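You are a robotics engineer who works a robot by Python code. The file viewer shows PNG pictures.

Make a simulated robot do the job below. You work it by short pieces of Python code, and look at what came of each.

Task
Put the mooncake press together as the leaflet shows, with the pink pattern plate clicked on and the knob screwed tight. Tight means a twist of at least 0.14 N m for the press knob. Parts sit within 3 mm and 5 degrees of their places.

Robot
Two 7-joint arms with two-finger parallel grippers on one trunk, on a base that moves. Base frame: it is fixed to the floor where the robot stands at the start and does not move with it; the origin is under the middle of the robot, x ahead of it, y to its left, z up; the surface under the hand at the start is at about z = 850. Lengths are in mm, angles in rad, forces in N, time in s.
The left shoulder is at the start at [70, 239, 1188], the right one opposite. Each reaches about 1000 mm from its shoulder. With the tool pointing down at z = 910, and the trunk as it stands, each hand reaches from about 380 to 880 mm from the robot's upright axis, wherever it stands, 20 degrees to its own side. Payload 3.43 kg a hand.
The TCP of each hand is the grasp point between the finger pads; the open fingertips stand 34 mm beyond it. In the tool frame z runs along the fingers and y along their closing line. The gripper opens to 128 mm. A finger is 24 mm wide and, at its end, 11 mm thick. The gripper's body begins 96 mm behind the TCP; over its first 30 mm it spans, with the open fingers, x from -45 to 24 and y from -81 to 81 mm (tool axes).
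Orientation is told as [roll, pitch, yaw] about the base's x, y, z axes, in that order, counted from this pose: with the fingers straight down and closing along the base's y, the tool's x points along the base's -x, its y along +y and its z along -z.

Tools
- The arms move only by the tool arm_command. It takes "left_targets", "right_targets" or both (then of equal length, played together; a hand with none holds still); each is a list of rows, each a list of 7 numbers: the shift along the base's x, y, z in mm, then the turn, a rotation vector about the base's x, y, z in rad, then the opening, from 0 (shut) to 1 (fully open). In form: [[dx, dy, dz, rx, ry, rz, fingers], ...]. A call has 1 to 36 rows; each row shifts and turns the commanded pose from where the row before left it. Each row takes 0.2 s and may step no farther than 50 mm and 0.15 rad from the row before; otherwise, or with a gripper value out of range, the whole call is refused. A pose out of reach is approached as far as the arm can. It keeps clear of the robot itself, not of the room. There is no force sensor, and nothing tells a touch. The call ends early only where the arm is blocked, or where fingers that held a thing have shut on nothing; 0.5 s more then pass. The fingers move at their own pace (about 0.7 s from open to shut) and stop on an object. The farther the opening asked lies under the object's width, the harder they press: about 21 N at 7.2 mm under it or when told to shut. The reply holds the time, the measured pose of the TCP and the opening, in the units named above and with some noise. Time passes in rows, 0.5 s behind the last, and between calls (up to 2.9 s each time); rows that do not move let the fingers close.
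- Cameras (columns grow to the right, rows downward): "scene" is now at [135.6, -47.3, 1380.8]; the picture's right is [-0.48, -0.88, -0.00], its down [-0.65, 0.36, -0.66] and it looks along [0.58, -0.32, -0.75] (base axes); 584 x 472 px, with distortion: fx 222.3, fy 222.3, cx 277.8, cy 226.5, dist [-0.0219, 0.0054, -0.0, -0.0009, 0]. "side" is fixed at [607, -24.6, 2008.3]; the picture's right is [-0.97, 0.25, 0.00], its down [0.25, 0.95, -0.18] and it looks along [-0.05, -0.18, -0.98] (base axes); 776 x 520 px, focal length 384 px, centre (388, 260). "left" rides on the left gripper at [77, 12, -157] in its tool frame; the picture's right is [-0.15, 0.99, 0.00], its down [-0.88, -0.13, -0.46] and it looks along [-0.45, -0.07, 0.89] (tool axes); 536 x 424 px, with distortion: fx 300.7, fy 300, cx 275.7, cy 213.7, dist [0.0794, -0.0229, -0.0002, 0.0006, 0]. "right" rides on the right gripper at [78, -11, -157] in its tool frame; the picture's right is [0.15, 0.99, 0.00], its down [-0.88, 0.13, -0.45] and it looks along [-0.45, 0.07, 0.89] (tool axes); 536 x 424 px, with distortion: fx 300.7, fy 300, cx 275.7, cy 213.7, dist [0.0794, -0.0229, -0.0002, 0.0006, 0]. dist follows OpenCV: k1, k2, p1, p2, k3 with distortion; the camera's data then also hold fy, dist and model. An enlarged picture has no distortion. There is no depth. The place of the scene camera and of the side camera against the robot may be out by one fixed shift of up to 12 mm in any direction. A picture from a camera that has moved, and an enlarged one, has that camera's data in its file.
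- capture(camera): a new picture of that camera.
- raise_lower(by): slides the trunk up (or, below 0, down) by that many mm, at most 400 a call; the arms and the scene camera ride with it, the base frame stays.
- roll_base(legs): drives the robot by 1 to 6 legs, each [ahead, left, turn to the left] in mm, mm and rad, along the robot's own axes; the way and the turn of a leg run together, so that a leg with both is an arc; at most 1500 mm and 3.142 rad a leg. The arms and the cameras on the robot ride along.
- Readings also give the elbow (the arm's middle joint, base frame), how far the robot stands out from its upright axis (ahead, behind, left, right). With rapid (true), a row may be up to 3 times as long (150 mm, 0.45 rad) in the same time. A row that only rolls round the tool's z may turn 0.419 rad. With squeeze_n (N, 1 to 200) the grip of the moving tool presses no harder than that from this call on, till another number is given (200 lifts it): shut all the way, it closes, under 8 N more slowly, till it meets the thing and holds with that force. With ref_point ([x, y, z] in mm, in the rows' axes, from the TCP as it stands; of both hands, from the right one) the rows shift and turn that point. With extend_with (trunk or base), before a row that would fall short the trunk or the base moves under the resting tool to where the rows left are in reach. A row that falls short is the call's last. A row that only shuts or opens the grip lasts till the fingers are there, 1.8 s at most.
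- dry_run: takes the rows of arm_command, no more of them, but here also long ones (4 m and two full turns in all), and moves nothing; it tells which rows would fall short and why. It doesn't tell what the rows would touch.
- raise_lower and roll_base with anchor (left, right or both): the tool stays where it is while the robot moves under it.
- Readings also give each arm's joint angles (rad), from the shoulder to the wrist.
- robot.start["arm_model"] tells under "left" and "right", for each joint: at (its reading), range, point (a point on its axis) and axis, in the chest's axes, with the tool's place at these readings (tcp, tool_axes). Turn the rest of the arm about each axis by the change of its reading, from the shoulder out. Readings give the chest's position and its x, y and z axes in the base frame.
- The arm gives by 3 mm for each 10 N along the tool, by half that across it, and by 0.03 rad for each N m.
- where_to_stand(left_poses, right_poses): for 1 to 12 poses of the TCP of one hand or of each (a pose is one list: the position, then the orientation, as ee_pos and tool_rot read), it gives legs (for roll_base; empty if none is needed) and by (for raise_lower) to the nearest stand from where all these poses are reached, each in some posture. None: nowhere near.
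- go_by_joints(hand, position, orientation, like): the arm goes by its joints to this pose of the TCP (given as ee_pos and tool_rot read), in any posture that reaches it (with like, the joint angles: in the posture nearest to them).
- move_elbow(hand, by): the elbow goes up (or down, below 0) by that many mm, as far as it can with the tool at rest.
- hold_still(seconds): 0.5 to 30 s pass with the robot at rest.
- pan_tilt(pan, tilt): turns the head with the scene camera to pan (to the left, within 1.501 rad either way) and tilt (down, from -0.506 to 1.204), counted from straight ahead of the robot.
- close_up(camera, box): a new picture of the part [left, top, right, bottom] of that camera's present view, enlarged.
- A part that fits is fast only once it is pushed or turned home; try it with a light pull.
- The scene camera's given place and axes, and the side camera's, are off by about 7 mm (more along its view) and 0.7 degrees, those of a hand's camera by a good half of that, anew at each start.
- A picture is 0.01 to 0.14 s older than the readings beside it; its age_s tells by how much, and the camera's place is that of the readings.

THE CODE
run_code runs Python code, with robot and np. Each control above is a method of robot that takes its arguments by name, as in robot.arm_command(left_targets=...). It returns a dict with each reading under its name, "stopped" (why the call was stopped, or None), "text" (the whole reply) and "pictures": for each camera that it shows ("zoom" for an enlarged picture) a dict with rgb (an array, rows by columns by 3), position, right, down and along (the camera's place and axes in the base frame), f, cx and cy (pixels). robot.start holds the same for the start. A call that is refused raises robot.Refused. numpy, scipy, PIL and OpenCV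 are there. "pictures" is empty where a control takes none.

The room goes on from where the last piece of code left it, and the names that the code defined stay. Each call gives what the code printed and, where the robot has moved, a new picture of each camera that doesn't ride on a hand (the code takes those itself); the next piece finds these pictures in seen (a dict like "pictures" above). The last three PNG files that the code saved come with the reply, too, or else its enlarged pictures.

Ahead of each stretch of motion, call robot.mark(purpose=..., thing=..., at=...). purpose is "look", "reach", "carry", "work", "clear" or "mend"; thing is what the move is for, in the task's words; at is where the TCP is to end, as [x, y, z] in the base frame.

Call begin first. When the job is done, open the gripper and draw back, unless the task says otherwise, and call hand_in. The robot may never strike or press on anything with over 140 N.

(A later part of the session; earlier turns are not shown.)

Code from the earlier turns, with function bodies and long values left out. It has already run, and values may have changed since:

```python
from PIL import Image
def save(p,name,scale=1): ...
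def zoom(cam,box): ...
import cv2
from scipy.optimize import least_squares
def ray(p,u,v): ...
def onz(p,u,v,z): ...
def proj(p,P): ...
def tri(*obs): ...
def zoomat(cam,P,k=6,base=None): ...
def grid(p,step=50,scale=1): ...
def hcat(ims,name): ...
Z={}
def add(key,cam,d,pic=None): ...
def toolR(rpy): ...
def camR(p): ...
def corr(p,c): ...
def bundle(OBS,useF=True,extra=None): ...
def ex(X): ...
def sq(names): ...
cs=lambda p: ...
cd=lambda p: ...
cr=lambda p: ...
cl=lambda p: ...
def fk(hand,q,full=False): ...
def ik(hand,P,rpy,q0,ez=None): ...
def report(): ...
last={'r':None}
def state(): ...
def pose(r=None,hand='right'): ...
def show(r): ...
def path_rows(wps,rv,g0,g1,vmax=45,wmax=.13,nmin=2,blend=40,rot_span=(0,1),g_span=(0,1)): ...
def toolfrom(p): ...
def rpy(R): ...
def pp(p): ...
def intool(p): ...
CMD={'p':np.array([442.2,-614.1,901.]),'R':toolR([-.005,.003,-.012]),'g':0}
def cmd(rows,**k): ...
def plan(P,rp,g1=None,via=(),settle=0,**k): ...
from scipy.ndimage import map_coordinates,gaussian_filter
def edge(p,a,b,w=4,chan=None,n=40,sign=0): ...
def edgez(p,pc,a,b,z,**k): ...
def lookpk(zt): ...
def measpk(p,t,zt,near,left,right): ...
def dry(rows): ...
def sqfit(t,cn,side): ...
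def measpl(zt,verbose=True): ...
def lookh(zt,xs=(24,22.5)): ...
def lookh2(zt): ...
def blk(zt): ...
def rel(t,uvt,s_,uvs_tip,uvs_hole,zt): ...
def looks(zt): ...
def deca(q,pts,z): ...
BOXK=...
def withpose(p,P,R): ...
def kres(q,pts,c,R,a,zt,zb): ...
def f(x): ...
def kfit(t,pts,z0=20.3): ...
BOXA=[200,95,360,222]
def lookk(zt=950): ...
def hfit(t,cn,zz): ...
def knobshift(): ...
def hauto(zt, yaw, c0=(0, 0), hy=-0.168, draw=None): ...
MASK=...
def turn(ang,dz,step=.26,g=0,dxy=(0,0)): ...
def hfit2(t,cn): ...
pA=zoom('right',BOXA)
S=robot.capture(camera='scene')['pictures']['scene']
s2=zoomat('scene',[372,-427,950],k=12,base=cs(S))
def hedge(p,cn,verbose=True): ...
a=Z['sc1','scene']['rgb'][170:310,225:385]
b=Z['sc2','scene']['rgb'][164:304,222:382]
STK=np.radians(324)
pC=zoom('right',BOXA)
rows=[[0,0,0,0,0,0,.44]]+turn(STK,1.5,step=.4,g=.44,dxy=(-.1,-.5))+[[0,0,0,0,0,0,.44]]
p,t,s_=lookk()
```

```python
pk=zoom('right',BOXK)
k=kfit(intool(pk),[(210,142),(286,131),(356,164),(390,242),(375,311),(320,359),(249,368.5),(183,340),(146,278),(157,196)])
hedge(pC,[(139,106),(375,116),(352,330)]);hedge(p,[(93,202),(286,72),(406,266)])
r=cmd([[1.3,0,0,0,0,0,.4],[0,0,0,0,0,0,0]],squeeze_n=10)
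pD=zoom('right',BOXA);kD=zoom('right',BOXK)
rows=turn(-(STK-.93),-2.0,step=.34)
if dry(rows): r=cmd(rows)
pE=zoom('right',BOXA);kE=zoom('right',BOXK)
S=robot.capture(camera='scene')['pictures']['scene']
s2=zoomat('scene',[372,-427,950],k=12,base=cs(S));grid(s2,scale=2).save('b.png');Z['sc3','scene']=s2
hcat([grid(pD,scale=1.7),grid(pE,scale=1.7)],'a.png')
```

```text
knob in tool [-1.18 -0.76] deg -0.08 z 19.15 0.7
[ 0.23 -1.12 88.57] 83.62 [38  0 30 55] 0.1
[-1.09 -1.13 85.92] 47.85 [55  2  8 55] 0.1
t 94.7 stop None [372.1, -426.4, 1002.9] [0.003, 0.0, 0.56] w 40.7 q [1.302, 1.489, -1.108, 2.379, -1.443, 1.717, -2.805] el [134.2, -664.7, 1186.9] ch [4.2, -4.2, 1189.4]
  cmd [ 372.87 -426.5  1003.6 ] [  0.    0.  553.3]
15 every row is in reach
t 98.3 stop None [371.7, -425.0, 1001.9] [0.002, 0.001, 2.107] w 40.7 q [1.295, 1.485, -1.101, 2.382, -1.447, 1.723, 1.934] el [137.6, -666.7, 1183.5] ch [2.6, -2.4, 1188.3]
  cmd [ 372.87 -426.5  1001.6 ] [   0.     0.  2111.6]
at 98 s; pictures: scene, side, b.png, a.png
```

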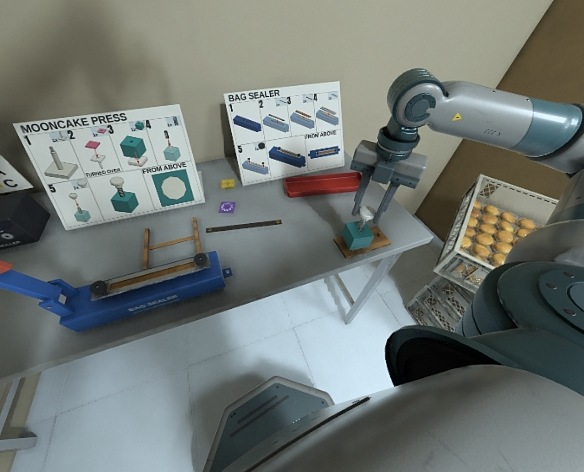

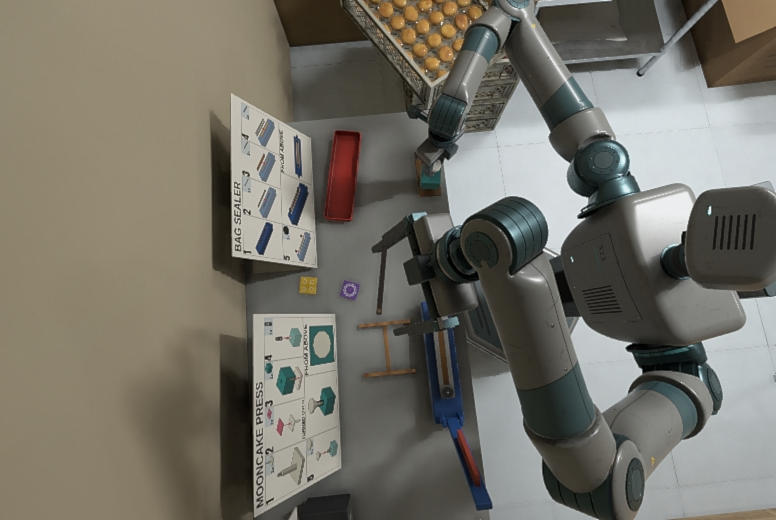

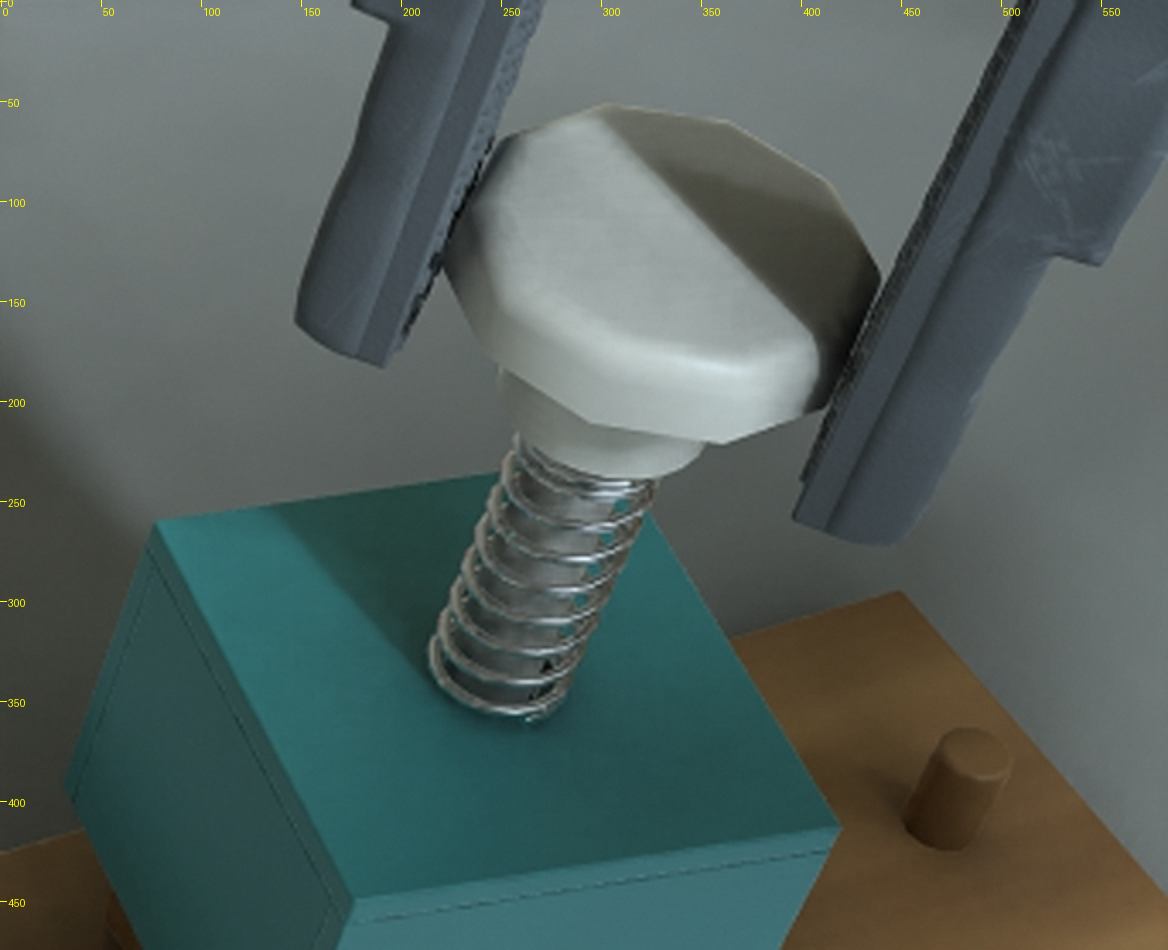

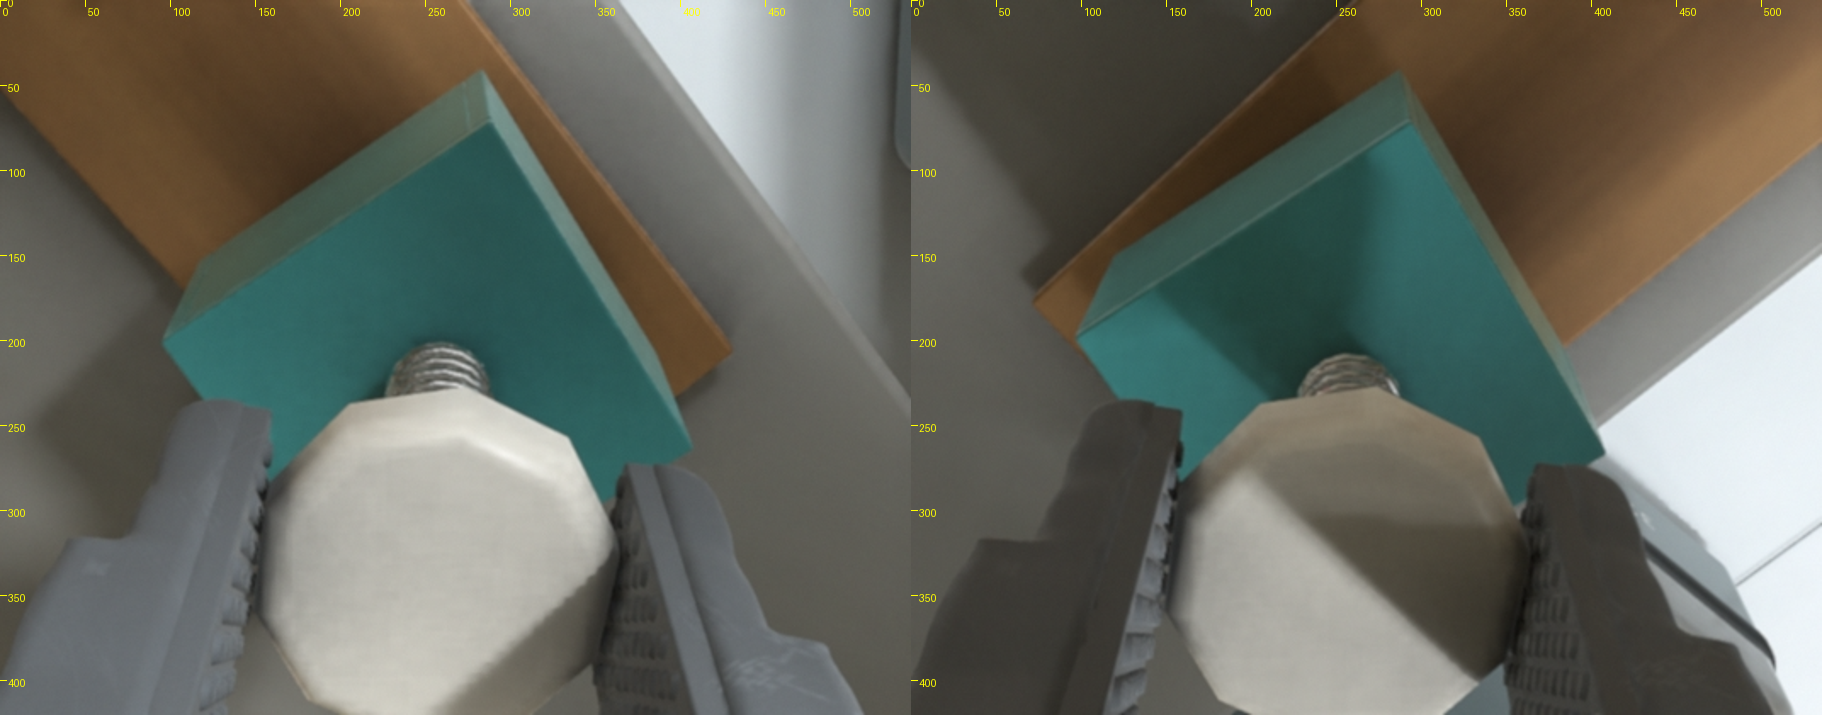

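```python
hedge(pD,[(95.5,201),(288,71),(407,264)]);hedge(pE,[(97,197),(293,71),(409,267)])
def sceneh(s2,hc3,kv,yaw):
    q=cs(s2);P=np.array([onz(q,*uv,916) for uv in hc3]);c=(P[0]+P[2])/2;e=P[1]-P[0]
    v=c[:2]-q['position'][:2];v/=np.linalg.norm(v);n=np.array([-v[1],v[0]])
    s=least_squares(lambda x:kres(q,kv,c[:2]+n*x[0],21.05,x[1],x[2],x[2]-7),[0,yaw,985],x_scale=[1,.05,1],loss='soft_l1')
    print('housing',c[:2],'yaw',round((np.degrees(np.arctan2(e[1],e[0]))+45)%90-45,1),'knob side',round(s.x[0],2),'dyaw',round(np.degrees(s.x[1]-yaw),1),'prism top over housing',round(s.x[2]-916,2),np.abs(s.fun).mean().round(2));return q,c+np.r_[n*s.x[0],0]
sceneh(Z['sc1','scene'],[(73.5,283.5),(204.5,468),(432,404)],[(308,56),(369,64.5),(419,93),(448,141),(368,226.5),(306,217),(251,183)],-1.029)
sceneh(Z['sc2','scene'],[(73.5,267),(187.5,456),(423,408)],[(306,50.5),(367,58.5),(417,87),(445,135),(367,220),(305,211),(249,177)],2.116)
q,c=sceneh(Z['sc3','scene'],[(77,260),(176.5,450),(420,413)],[(303,50.5),(363,60),(412,88),(440,137),(361,221),(297,211),(242,176)],2.107)
hub=[(249,190),(253,207),(267,223),(290,235),(312,239),(335,235),(350,223)]
s_h=least_squares(lambda x:[np.linalg.norm(onz(q,*uv,916+x[0])[:2]-c[:2])-x[1] for uv in hub],[45,10]);print('hub bottom, radius',s_h.x,s_h.fun)
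q1=cs(Z['as1','scene']);tp=onz(q1,336.5,139.5,967.7)
print([ (L,proj(q1,[[tp[0]-3.2*.51,tp[1]+3.2*.86,967.7-L]])[0]) for L in (8,9,10,11)])
im=grid(Z['as1','scene'],scale=4).crop((1080,460,1500,900));im.save('a.png')
```

```text
[-0.41 -0.66 85.22] 47.94 [55  2  8 55] 0.1
[-0.07 -0.24 84.15] 48.96 [55  1  9 55] 0.07
housing [ 371.47 -427.79] yaw -10.6 knob side -0.15 dyaw 1.2 prism top over housing 68.03 1.79
housing [ 373.51 -427.58] yaw -15.0 knob side -0.85 dyaw 1.2 prism top over housing 68.08 1.81
housing [ 372.89 -427.69] yaw -18.2 knob side 0.04 dyaw 0.5 prism top over housing 67.28 1.74
hub bottom, radius [43.43 10.73] [-0.04 -0.11 -0.05  0.02  0.08  0.03  0.06]
[(8, array([323.18, 169.88])), (9, array([321.99, 172.63])), (10, array([320.8 , 175.38])), (11, array([319.61, 178.12]))]
at 98 s; pictures: a.png
```

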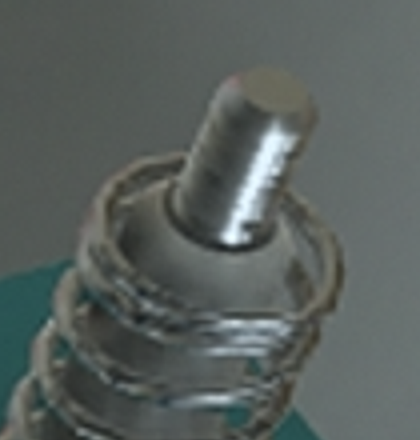

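```python
def ortho(q,c,z,half=30,res=4):
    g=np.arange(-half*res,half*res)/res;XX,YY=np.meshgrid(c[0]+g,c[1]+g);uv=proj(q,np.stack([XX.ravel(),YY.ravel(),np.full(XX.size,z)],1)).astype(np.float32)
    return cv2.remap(np.asarray(q['rgb']).astype(np.uint8),uv[:,0].reshape(XX.shape),uv[:,1].reshape(XX.shape),cv2.INTER_LINEAR)
def standimg():
    S=robot.capture(camera='scene')['pictures']['scene'];z=zoomat('scene',[335,-520,853],k=7,base=cs(S));o=ortho(cs(z),(322,-524),853.5).astype(float)
    return (o[...,0]-o[...,2]).astype(np.float32)
ST0=standimg()
def standshift():
    a=standimg();m=cv2.matchTemplate(a,ST0[60:-60,60:-60],cv2.TM_CCOEFF_NORMED);_,v,_,l=cv2.minMaxLoc(m);return np.hypot(l[0]-60,l[1]-60)/4,v
def knobang():
    # angle of the knob's near flats in the tool frame
    p=zoom('right',BOXK);t=intool(p);im=np.asarray(p['rgb'],float);g=gaussian_filter(im[...,0]-.8*im[...,1],1.);pts=[]
    for u in list(range(185,228,2))+list(range(318,372,2)):
        pr=g[95:225,u];gr=np.gradient(pr);pts.append((u,95+np.argmax(gr)))
    g2=gaussian_filter(im.mean(2),1.)
    P=np.array([onz(t,*uv,25.5)[:2] for uv in pts])
    def f(x):
        v=P-[x[0],0];a=np.arctan2(v[:,1],v[:,0])-x[1];a=(a%(np.pi/5))-np.pi/10;return np.linalg.norm(v,axis=1)*np.cos(a)-20.02
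    b=min((least_squares(f,[0,a0],loss='cauchy',f_scale=.15) for a0 in np.radians([-12,-6,0,6,12,18])),key=lambda s:s.cost)
    return round((np.degrees(b.x[1])+18)%36-18,1),round(float(np.median(np.abs(b.fun))),2)
def check():
    r=last['r'];e=(r['right_tool_rot'][2]-rpy(CMD['R'])[2]+np.pi)%(2*np.pi)-np.pi
    sh=standshift();ka=knobang();print('  check: stand',sh,'knob',ka,'yaw lag',round(e,4),'z gap',round(r['right_ee_pos'][2]-CMD['p'][2],1))
    return r['stopped'] is None and sh[0]<2.5 and abs(ka[0])<3 and r['right_width']<41.4
print(check())
rows=turn(-.93,-.8,step=.34);r=cmd(rows);ok=check()
def regrip(dz=.8,sq=9,dxy=(0,0),back=STK):
    rows=[[0,0,0,0,0,0,.44]]+turn(back,dz,step=.4,g=.44,dxy=dxy)+[[0,0,0,0,0,0,.44]]*2+[[0,0,0,0,0,0,0]]
    assert dry(rows);return cmd(rows,squeeze_n=sq)
if ok:
    regrip();ok=check();pD=zoom('right',BOXA)
    for a in (2.4,2.325):
        if ok: r=cmd(turn(-a,-.9,step=.34));ok=check()
pE=zoom('right',BOXA)
S=robot.capture(camera='scene')['pictures']['scene']
s2=zoomat('scene',[372,-427,950],k=12,base=cs(S));grid(s2,scale=2).save('b.png');Z['sc4','scene']=s2
hcat([grid(pD,scale=1.7),grid(pE,scale=1.7)],'a.png')
```

```text
check: stand (np.float64(0.0), 0.9995895028114319) knob (np.float64(0.3), 0.02) yaw lag -0.0046 z gap 0.3
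True
t 99.6 stop None [372.2, -425.6, 1000.8] [0.005, 0.002, 1.182] w 40.7 q [1.395, 1.485, -1.203, 2.379, -1.44, 1.717, 2.861] el [137.7, -664.5, 1188.9] ch [3.4, -2.5, 1188.0]
  cmd [ 372.87 -426.5  1000.8 ] [   0.     0.  1181.6]
  check: stand (np.float64(0.0), 0.9994306564331055) knob (np.float64(0.3), 0.02) yaw lag 0.0004 z gap -0.0
20 every row is in reach
t 105.1 stop None [371.6, -426.4, 1002.5] [0.007, 0.0, 0.553] w 40.9 q [1.272, 1.489, -1.084, 2.381, -1.449, 1.717, -2.798] el [136.0, -665.0, 1187.9] ch [3.8, -2.7, 1190.7]
  cmd [ 372.87 -426.5  1001.6 ] [  0.    0.  553.3]
  check: stand (np.float64(0.0), 0.9994181394577026) knob (np.float64(-0.5), 0.05) yaw lag -0.0003 z gap 0.9
t 107.6 stop None [371.5, -426.5, 1002.1] [0.004, 0.001, -1.841] w 41.4 q [1.332, 1.491, -1.143, 2.388, -1.452, 1.712, -0.398] el [134.0, -660.0, 1186.3] ch [4.7, -3.6, 1189.3]
  cmd [ 372.87 -426.5  1000.7 ] [    0.      0.  -1846.7]
  check: stand (np.float64(0.0), 0.9994962811470032) knob (np.float64(-0.5), 0.04) yaw lag 0.0057 z gap 1.4
at 108 s; pictures: scene, side, b.png, a.png
```

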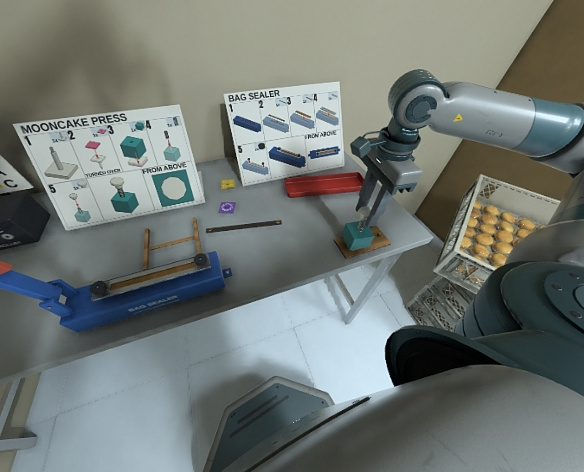

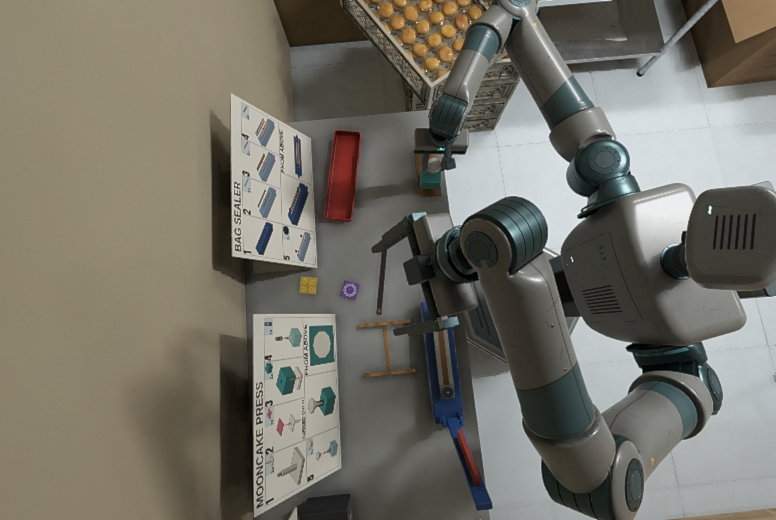

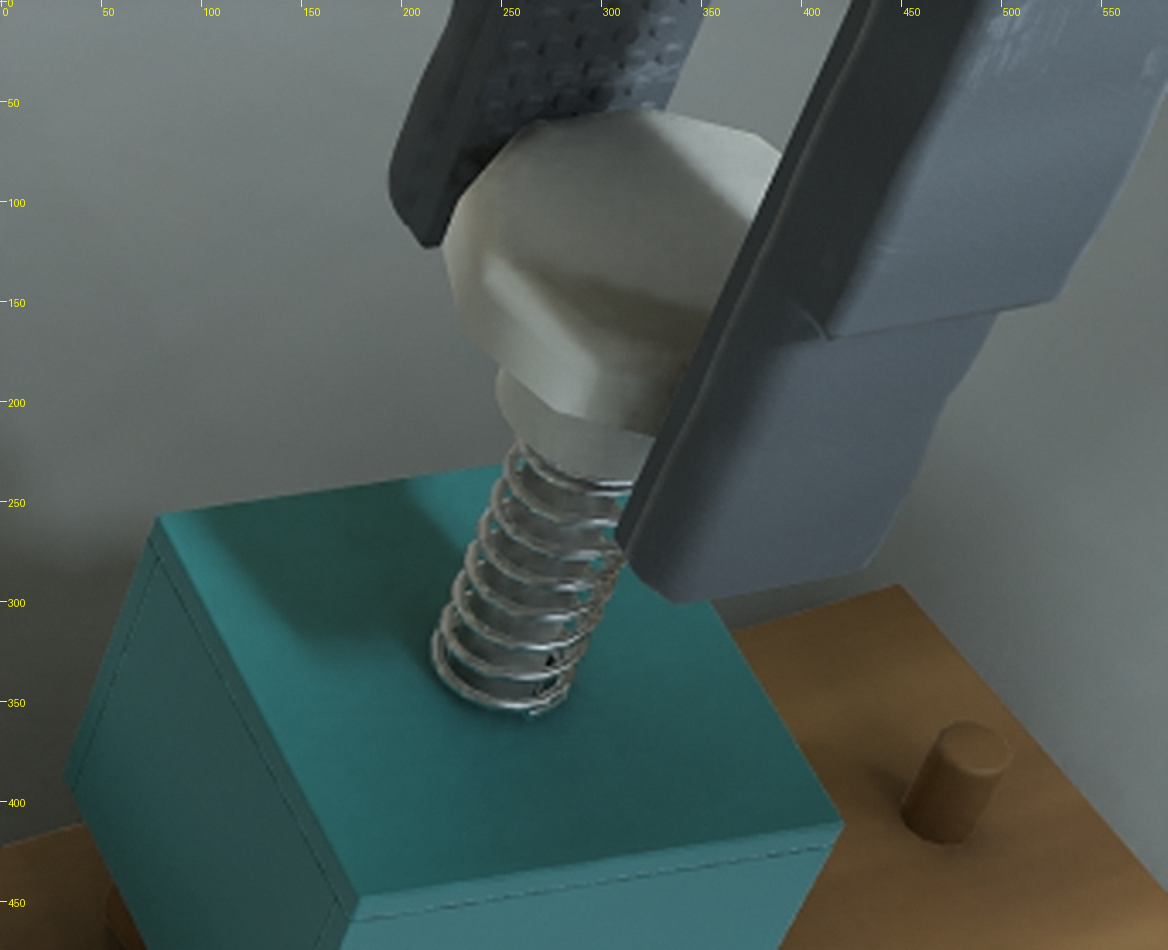

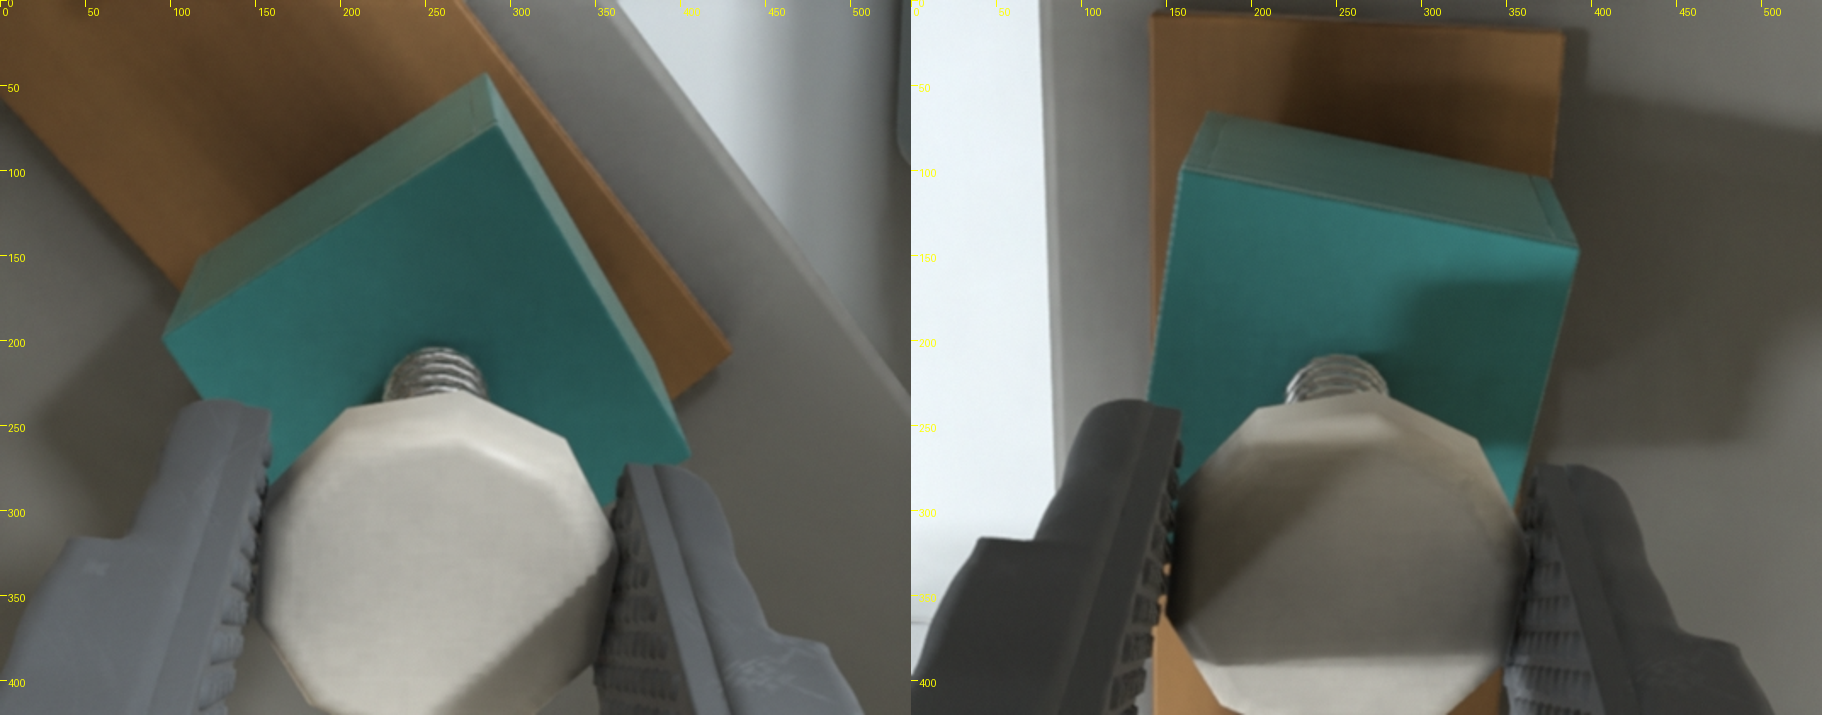

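```python
def check():
    r=last['r'];e=(r['right_tool_rot'][2]-rpy(CMD['R'])[2]+np.pi)%(2*np.pi)-np.pi
    sh=standshift();ka=knobang();pc=zoom('right',BOXA);e2=(rpy(toolfrom(pc)[1])[2]-rpy(CMD['R'])[2]+np.pi)%(2*np.pi)-np.pi
    print('  check: stand %.2f'%sh[0],'knob %.1f (%.2f)'%ka,'yaw lag %.4f %.4f'%(e,e2),'z gap',round(r['right_ee_pos'][2]-CMD['p'][2],1))
    t=intool(pc);a=r['right_tool_rot'][2]+np.radians(18.7)+np.pi/4+np.arange(3)*np.pi/2
    cn=proj(t,np.stack([40.25*np.cos(a)-.3,40.25*np.sin(a)-.5,np.full(3,84)],1))
    try: hedge2(pc,cn)
    except Exception as ex_: print(ex_)
    return r['stopped'] is None and sh[0]<2.5 and abs(ka[0])<2.5 and r['right_width']<41.9
import inspect
def hedge2(p,cn):
    t=intool(p);P=np.array([onz(t,*uv,84) for uv in cn]);c=(P[0]+P[2])/2;e=P[1]-P[0];x=np.r_[c,np.arctan2(e[1],e[0])]
    im=np.asarray(p['rgb'],float);g=gaussian_filter(im[...,0]-.5*im[...,1],.8)
    segs=lambda x:[(x[:3]+28.45*np.array([np.cos(a),np.sin(a),0]),np.array([-np.sin(a),np.cos(a),0])) for a in x[3]+np.arange(4)*np.pi/2]
    for w in (7,3.5,2.5):
        M=[]
        for k,(m,e) in enumerate(segs(x)):
            for s_ in np.linspace(-27,27,55):
                u=proj(t,m+e*s_)[0];d=proj(t,m+e*(s_+1))[0]-u;d/=np.linalg.norm(d);nn=np.array([-d[1],d[0]])
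                if not(8<u[0]<528 and 8<u[1]<412) or cv2.pointPolygonTest(MASK,(float(u[0]),float(u[1])),True)>-3:continue
                ts=np.arange(-w,w+.01,.05);pr=map_coordinates(g,[u[1]+ts*nn[1],u[0]+ts*nn[0]],order=3,prefilter=False)
                M.append((k,u+nn*ts[np.argmax(np.abs(np.gradient(pr)))]))
        def f(y):
            S=[proj(t,[m-e*20,m+e*20]) for m,e in segs(y)];r=[]
            for k,u in M:
                a,b=S[k];d=(b-a)/np.linalg.norm(b-a);r.append(d[0]*(u-a)[1]-d[1]*(u-a)[0])
            return r
        s=least_squares(f,x,loss='cauchy',f_scale=.4,x_scale=[1,1,1,.03]);x=s.x
    print('  housing in tool',x[:3],'base yaw %.1f'%((np.degrees(last['r']['right_tool_rot'][2]-x[3])+45)%90-45),np.bincount([k for k,u in M],minlength=4),np.median(np.abs(s.fun)).round(2));return x
ok=check()
for a in (1.15,1.175):
    if ok: r=cmd(turn(-a,-.3,step=.3));ok=check()
def looke():
    pE=zoom('right',BOXA)
    S=robot.capture(camera='scene')['pictures']['scene']
    s2=zoomat('scene',[372,-427,950],k=12,base=cs(S));hcat([grid(s2,scale=1.7),grid(pE,scale=1.7)],'a.png');return s2
s2=looke()
```

```text
check: stand 0.00 knob -0.5 (0.04) yaw lag 0.0057 0.0027 z gap 1.4
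  housing in tool [-0.8  -0.43 84.77] base yaw -17.7 [32  0 33 55] 0.05
t 109.2 stop None [371.4, -425.6, 1000.9] [0.007, 0.002, -2.998] w 40.9 q [1.297, 1.485, -1.107, 2.389, -1.456, 1.721, 0.763] el [135.9, -663.6, 1184.7] ch [4.5, -3.4, 1189.3]
  cmd [ 372.87 -426.5  1000.4 ] [    0.      0.  -2996.7]
  check: stand 0.00 knob -0.6 (0.03) yaw lag -0.0013 -0.0056 z gap 0.5
  housing in tool [-0.24 -0.5  84.15] base yaw -18.0 [55 18  0 47] 0.15
t 110.7 stop None [371.9, -425.8, 1000.8] [0.006, -0.003, 2.11] w 40.9 q [1.264, 1.484, -1.072, 2.381, -1.449, 1.724, 1.93] el [138.2, -662.6, 1184.8] ch [4.6, -3.4, 1189.3]
  cmd [ 372.87 -426.5  1000.1 ] [   0.     0.  2111.5]
  check: stand 0.00 knob -0.4 (0.02) yaw lag -0.0015 -0.0028 z gap 0.7
  housing in tool [-0.22 -0.4  83.56] base yaw -18.2 [55 55  1  9] 0.1
at 111 s; pictures: scene, side, a.png
```

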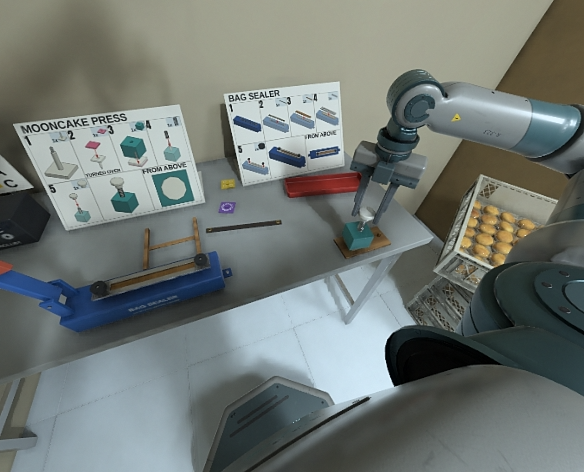

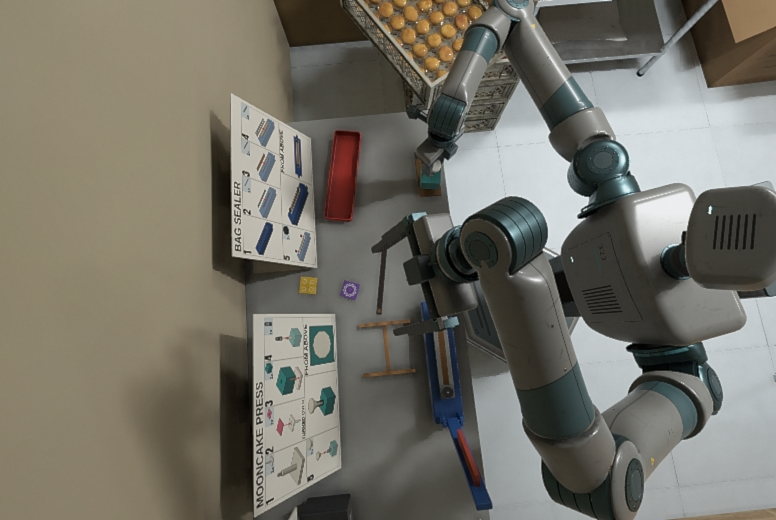

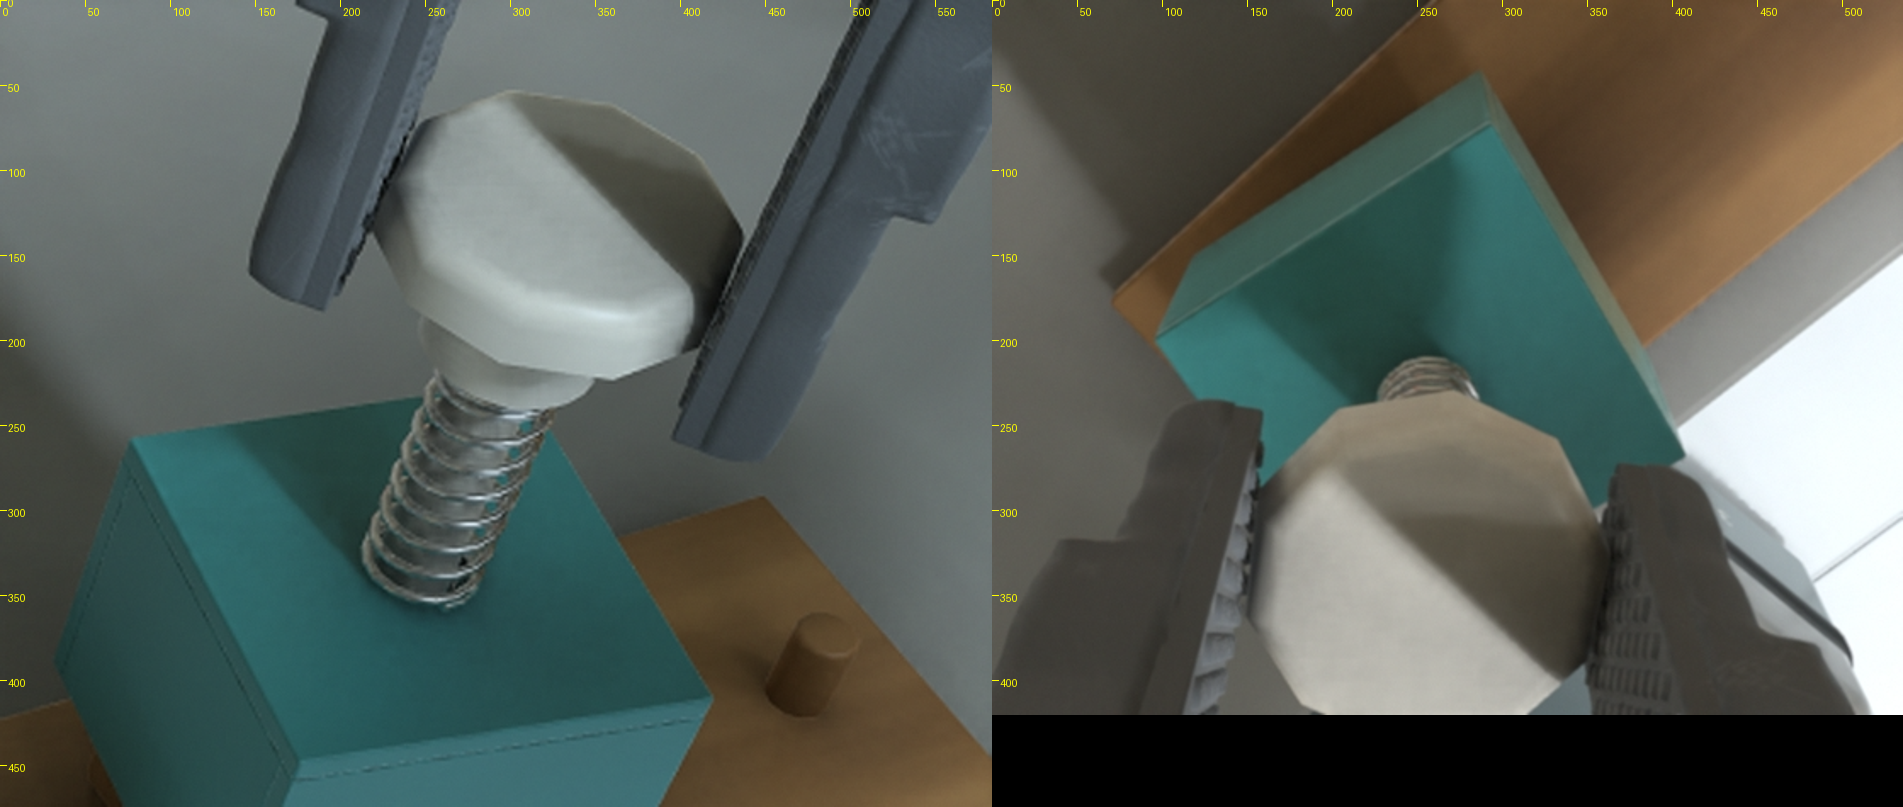

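```python
sceneh(s2,[(77,257.5),(176,448),(419.5,410)],[(301,53),(360,61.5),(409,90),(437,139),(360,223),(295,213),(240,178)],2.11)
r=cmd(turn(-.93,-.2,step=.3));ok=check()
if ok:
    regrip(dz=.6);ok=check()
    for a in (1.1,1.1,1.0,1.0,.7,.755):
        if ok: r=cmd(turn(-a,-.35*a,step=.3));ok=check()
s2=looke()
```

```text
housing [ 372.92 -427.77] yaw -18.3 knob side 0.09 dyaw 0.6 prism top over housing 66.03 1.68
t 112.1 stop None [372.5, -426.1, 1000.4] [0.006, -0.004, 1.182] w 40.9 q [1.237, 1.485, -1.047, 2.379, -1.449, 1.721, 2.852] el [135.9, -665.5, 1186.5] ch [4.2, -3.3, 1189.3]
  cmd [ 372.87 -426.5   999.9 ] [   0.     0.  1181.5]
  check: stand 0.00 knob -0.5 (0.05) yaw lag 0.0005 0.0013 z gap 0.5
  housing in tool [-0.45 -0.4  84.27] base yaw -18.4 [30 55 34  0] 0.1
20 every row is in reach
t 117.5 stop None [372.7, -425.9, 1000.3] [0.003, -0.003, 0.558] w 41.0 q [1.157, 1.482, -0.97, 2.384, -1.457, 1.724, -2.8] el [138.7, -665.5, 1184.7] ch [3.2, -3.0, 1192.2]
  cmd [ 372.87 -426.5  1000.5 ] [  0.    0.  553.1]
  check: stand 0.00 knob -0.7 (0.05) yaw lag 0.0049 0.0027 z gap -0.2
  housing in tool [-0.22 -0.6  82.47] base yaw -17.8 [ 9 55 55  0] 0.05
t 119.1 stop None [373.0, -426.0, 1000.2] [0.001, 0.003, -0.546] w 41.1 q [1.131, 1.48, -0.944, 2.382, -1.461, 1.728, -1.695] el [137.6, -666.1, 1182.2] ch [3.1, -2.7, 1192.2]
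  cmd [ 372.87 -426.5  1000.11] [   0.     0.  -546.9]
  check: stand 0.00 knob -0.4 (0.03) yaw lag 0.0009 -0.0004 z gap 0.1
  housing in tool [-0.56 -0.55 83.07] base yaw -17.8 [ 0 25 55 38] 0.1
t 120.6 stop None [373.0, -426.3, 999.9] [0.002, 0.003, -1.646] w 41.1 q [1.108, 1.48, -0.92, 2.386, -1.464, 1.726, -0.593] el [137.0, -663.9, 1184.1] ch [3.1, -2.9, 1192.3]
  cmd [ 372.87 -426.5   999.73] [    0.      0.  -1646.9]
  check: stand 0.00 knob -0.6 (0.03) yaw lag 0.0009 -0.0016 z gap 0.2
  housing in tool [-0.86 -0.5  83.35] base yaw -17.9 [25  0 38 55] 0.05
t 122.1 stop None [373.2, -425.6, 999.6] [0.0, -0.003, -2.65] w 41.1 q [1.089, 1.473, -0.899, 2.381, -1.464, 1.74, 0.408] el [138.5, -662.0, 1177.1] ch [3.0, -2.7, 1192.2]
  cmd [ 372.87 -426.5   999.38] [    0.      0.  -2646.9]
  check: stand 0.00 knob -1.0 (0.05) yaw lag -0.0031 -0.0023 z gap 0.2
  housing in tool [-0.37 -0.47 82.61] base yaw -18.2 [55  3  7 55] 0.15
t 123.5 stop None [372.8, -425.5, 999.6] [0.003, -0.005, 2.643] w 41.1 q [1.072, 1.473, -0.88, 2.381, -1.461, 1.74, 1.401] el [138.3, -663.1, 1176.1] ch [3.1, -2.9, 1192.2]
  cmd [ 372.87 -426.5   999.03] [   0.     0.  2636.3]
  check: stand 0.00 knob -0.7 (0.06) yaw lag 0.0067 0.0035 z gap 0.6
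  housing in tool [-0.14 -0.44 81.82] base yaw -18.1 [55 36  0 26] 0.1
t 124.9 stop None [372.4, -426.0, 998.8] [0.001, 0.001, 1.94] w 41.1 q [1.059, 1.473, -0.866, 2.389, -1.464, 1.74, 2.11] el [138.3, -663.1, 1176.1] ch [3.4, -3.0, 1192.2]
  cmd [ 372.87 -426.5   998.78] [   0.     0.  1936.3]
  check: stand 0.35 knob -0.7 (0.05) yaw lag 0.0037 0.0012 z gap 0.0
  housing in tool [-0.11 -0.41 82.87] base yaw -18.0 [55 55 10  2] 0.1
t 126.3 stop None [373.2, -425.1, 999.0] [0.002, -0.005, 1.179] w 41.1 q [1.124, 1.484, -0.942, 2.384, -1.464, 1.721, 2.859] el [135.5, -663.3, 1182.7] ch [3.4, -3.3, 1193.1]
  cmd [ 372.87 -426.5   998.52] [   0.     0.  1181.3]
  check: stand 0.00 knob -1.1 (0.04) yaw lag -0.0023 -0.0022 z gap 0.5
  housing in tool [-0.17 -0.36 82.48] base yaw -18.2 [29 55 34  0] 0.1
at 126 s; pictures: scene, side, a.png
```

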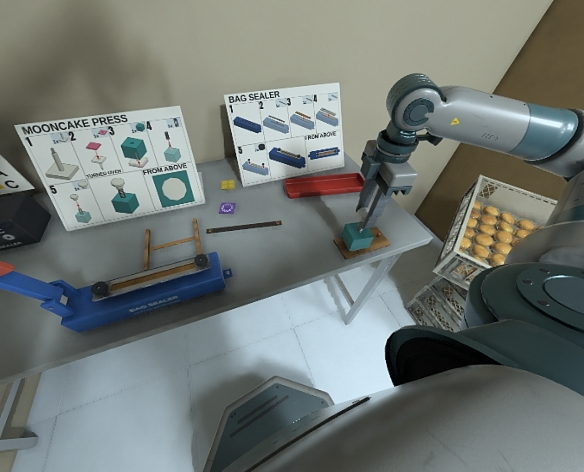

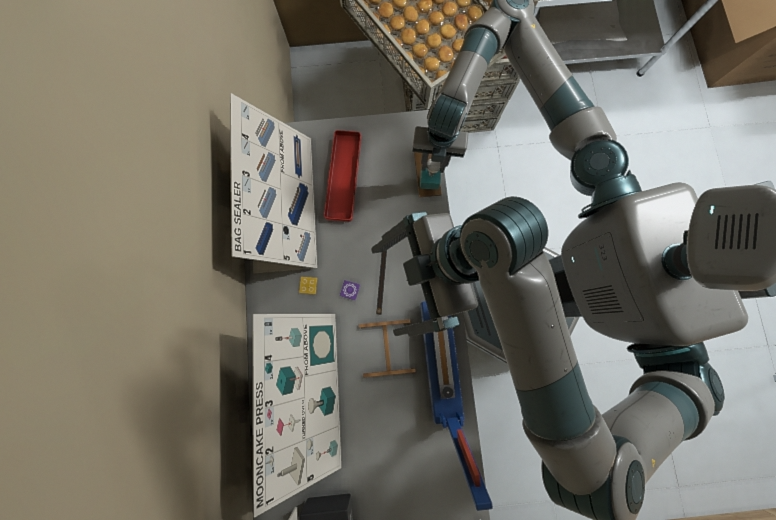

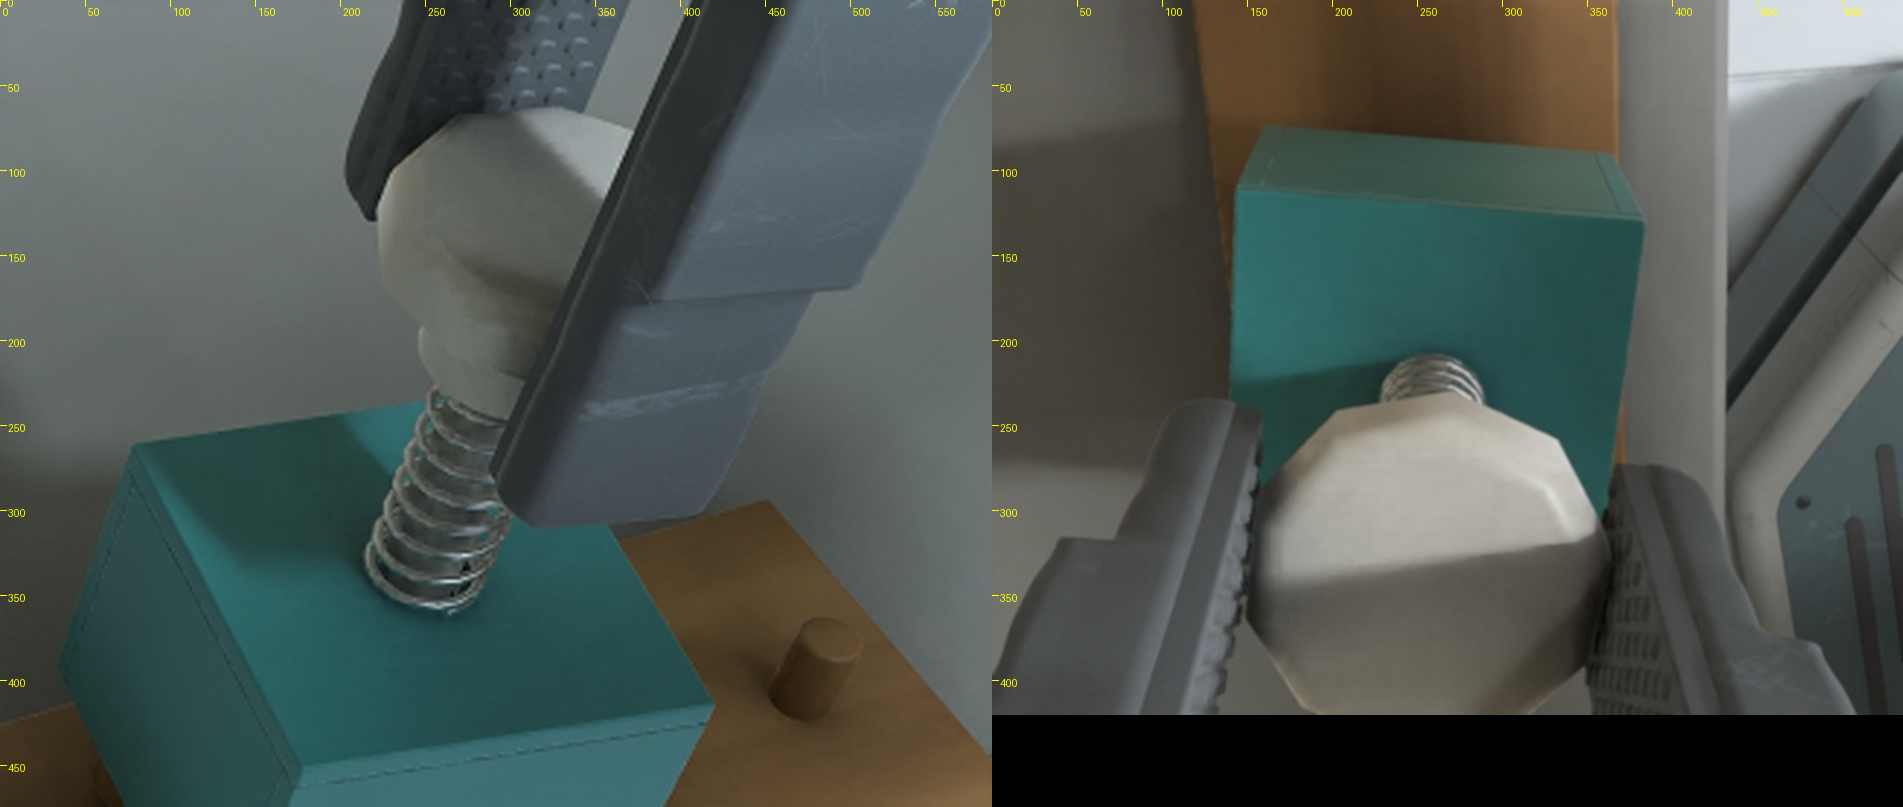

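```python
regrip(dz=.4);ok=check()
for a in (1.0,.8,.5,.5,.5,.5,.5,.5,.45,.405):
    if ok: r=cmd(turn(-a,-.55*a,step=.26));ok=check()
s2=looke()
```

```text
20 every row is in reach
t 131.9 stop None [373.7, -425.6, 998.5] [0.007, 0.0, 0.559] w 41.1 q [1.019, 1.475, -0.834, 2.381, -1.468, 1.733, -2.805] el [136.0, -664.0, 1178.2] ch [3.3, -2.3, 1192.7]
  cmd [ 372.87 -426.5   998.92] [  0.   0. 553.]
  check: stand 0.00 knob -0.8 (0.06) yaw lag 0.0060 0.0042 z gap -0.4
  housing in tool [-0.38 -0.3  81.19] base yaw -18.0 [ 9 55 55  0] 0.1
t 133.4 stop None [371.7, -426.3, 997.3] [0.003, 0.001, -0.443] w 41.1 q [1.004, 1.475, -0.817, 2.384, -1.471, 1.733, -1.801] el [134.6, -663.5, 1178.5] ch [3.3, -2.4, 1192.7]
  cmd [ 372.87 -426.5   998.37] [   0.    0. -447.]
  check: stand 0.00 knob -0.4 (0.03) yaw lag 0.0040 0.0032 z gap -1.1
  housing in tool [-0.76 -0.34 81.53] base yaw -18.2 [ 0 27 55 34] 0.1
t 134.9 stop None [371.6, -425.8, 997.2] [0.002, -0.001, -1.248] w 41.1 q [1.105, 1.48, -0.922, 2.388, -1.47, 1.726, -0.991] el [137.8, -664.3, 1179.1] ch [3.0, -2.1, 1192.6]
  cmd [ 372.87 -426.5   997.93] [    0.     0. -1247.]
  check: stand 0.35 knob -0.3 (0.02) yaw lag -0.0010 -0.0030 z gap -0.7
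  housing in tool [-0.99 -0.3  81.79] base yaw -18.1 [10  1 55 55] 0.15
t 136.0 stop None [371.3, -426.4, 998.2] [0.002, 0.002, -1.744] w 41.1 q [1.096, 1.48, -0.911, 2.388, -1.468, 1.726, -0.496] el [137.8, -664.3, 1179.1] ch [3.4, -2.3, 1192.6]
  cmd [ 372.87 -426.5   997.66] [    0.     0. -1747.]
  check: stand 0.00 knob -0.6 (0.04) yaw lag 0.0030 0.0014 z gap 0.5
  housing in tool [-1.26 -0.16 82.17] base yaw -18.2 [27  0 35 55] 0.1
t 137.2 stop None [371.9, -425.2, 997.0] [0.005, 0.005, -2.242] w 41.0 q [1.084, 1.484, -0.902, 2.391, -1.47, 1.721, 0.0] el [134.4, -662.5, 1177.5] ch [3.9, -2.5, 1191.5]
  cmd [ 372.87 -426.5   997.38] [    0.     0. -2247.]
  check: stand 0.25 knob -11.3 (0.09) yaw lag 0.0050 0.0046 z gap -0.4
  housing in tool [-1.88  0.28 81.06] base yaw -18.4 [40  0 19 55] 0.09
at 137 s; pictures: scene, side, a.png
```

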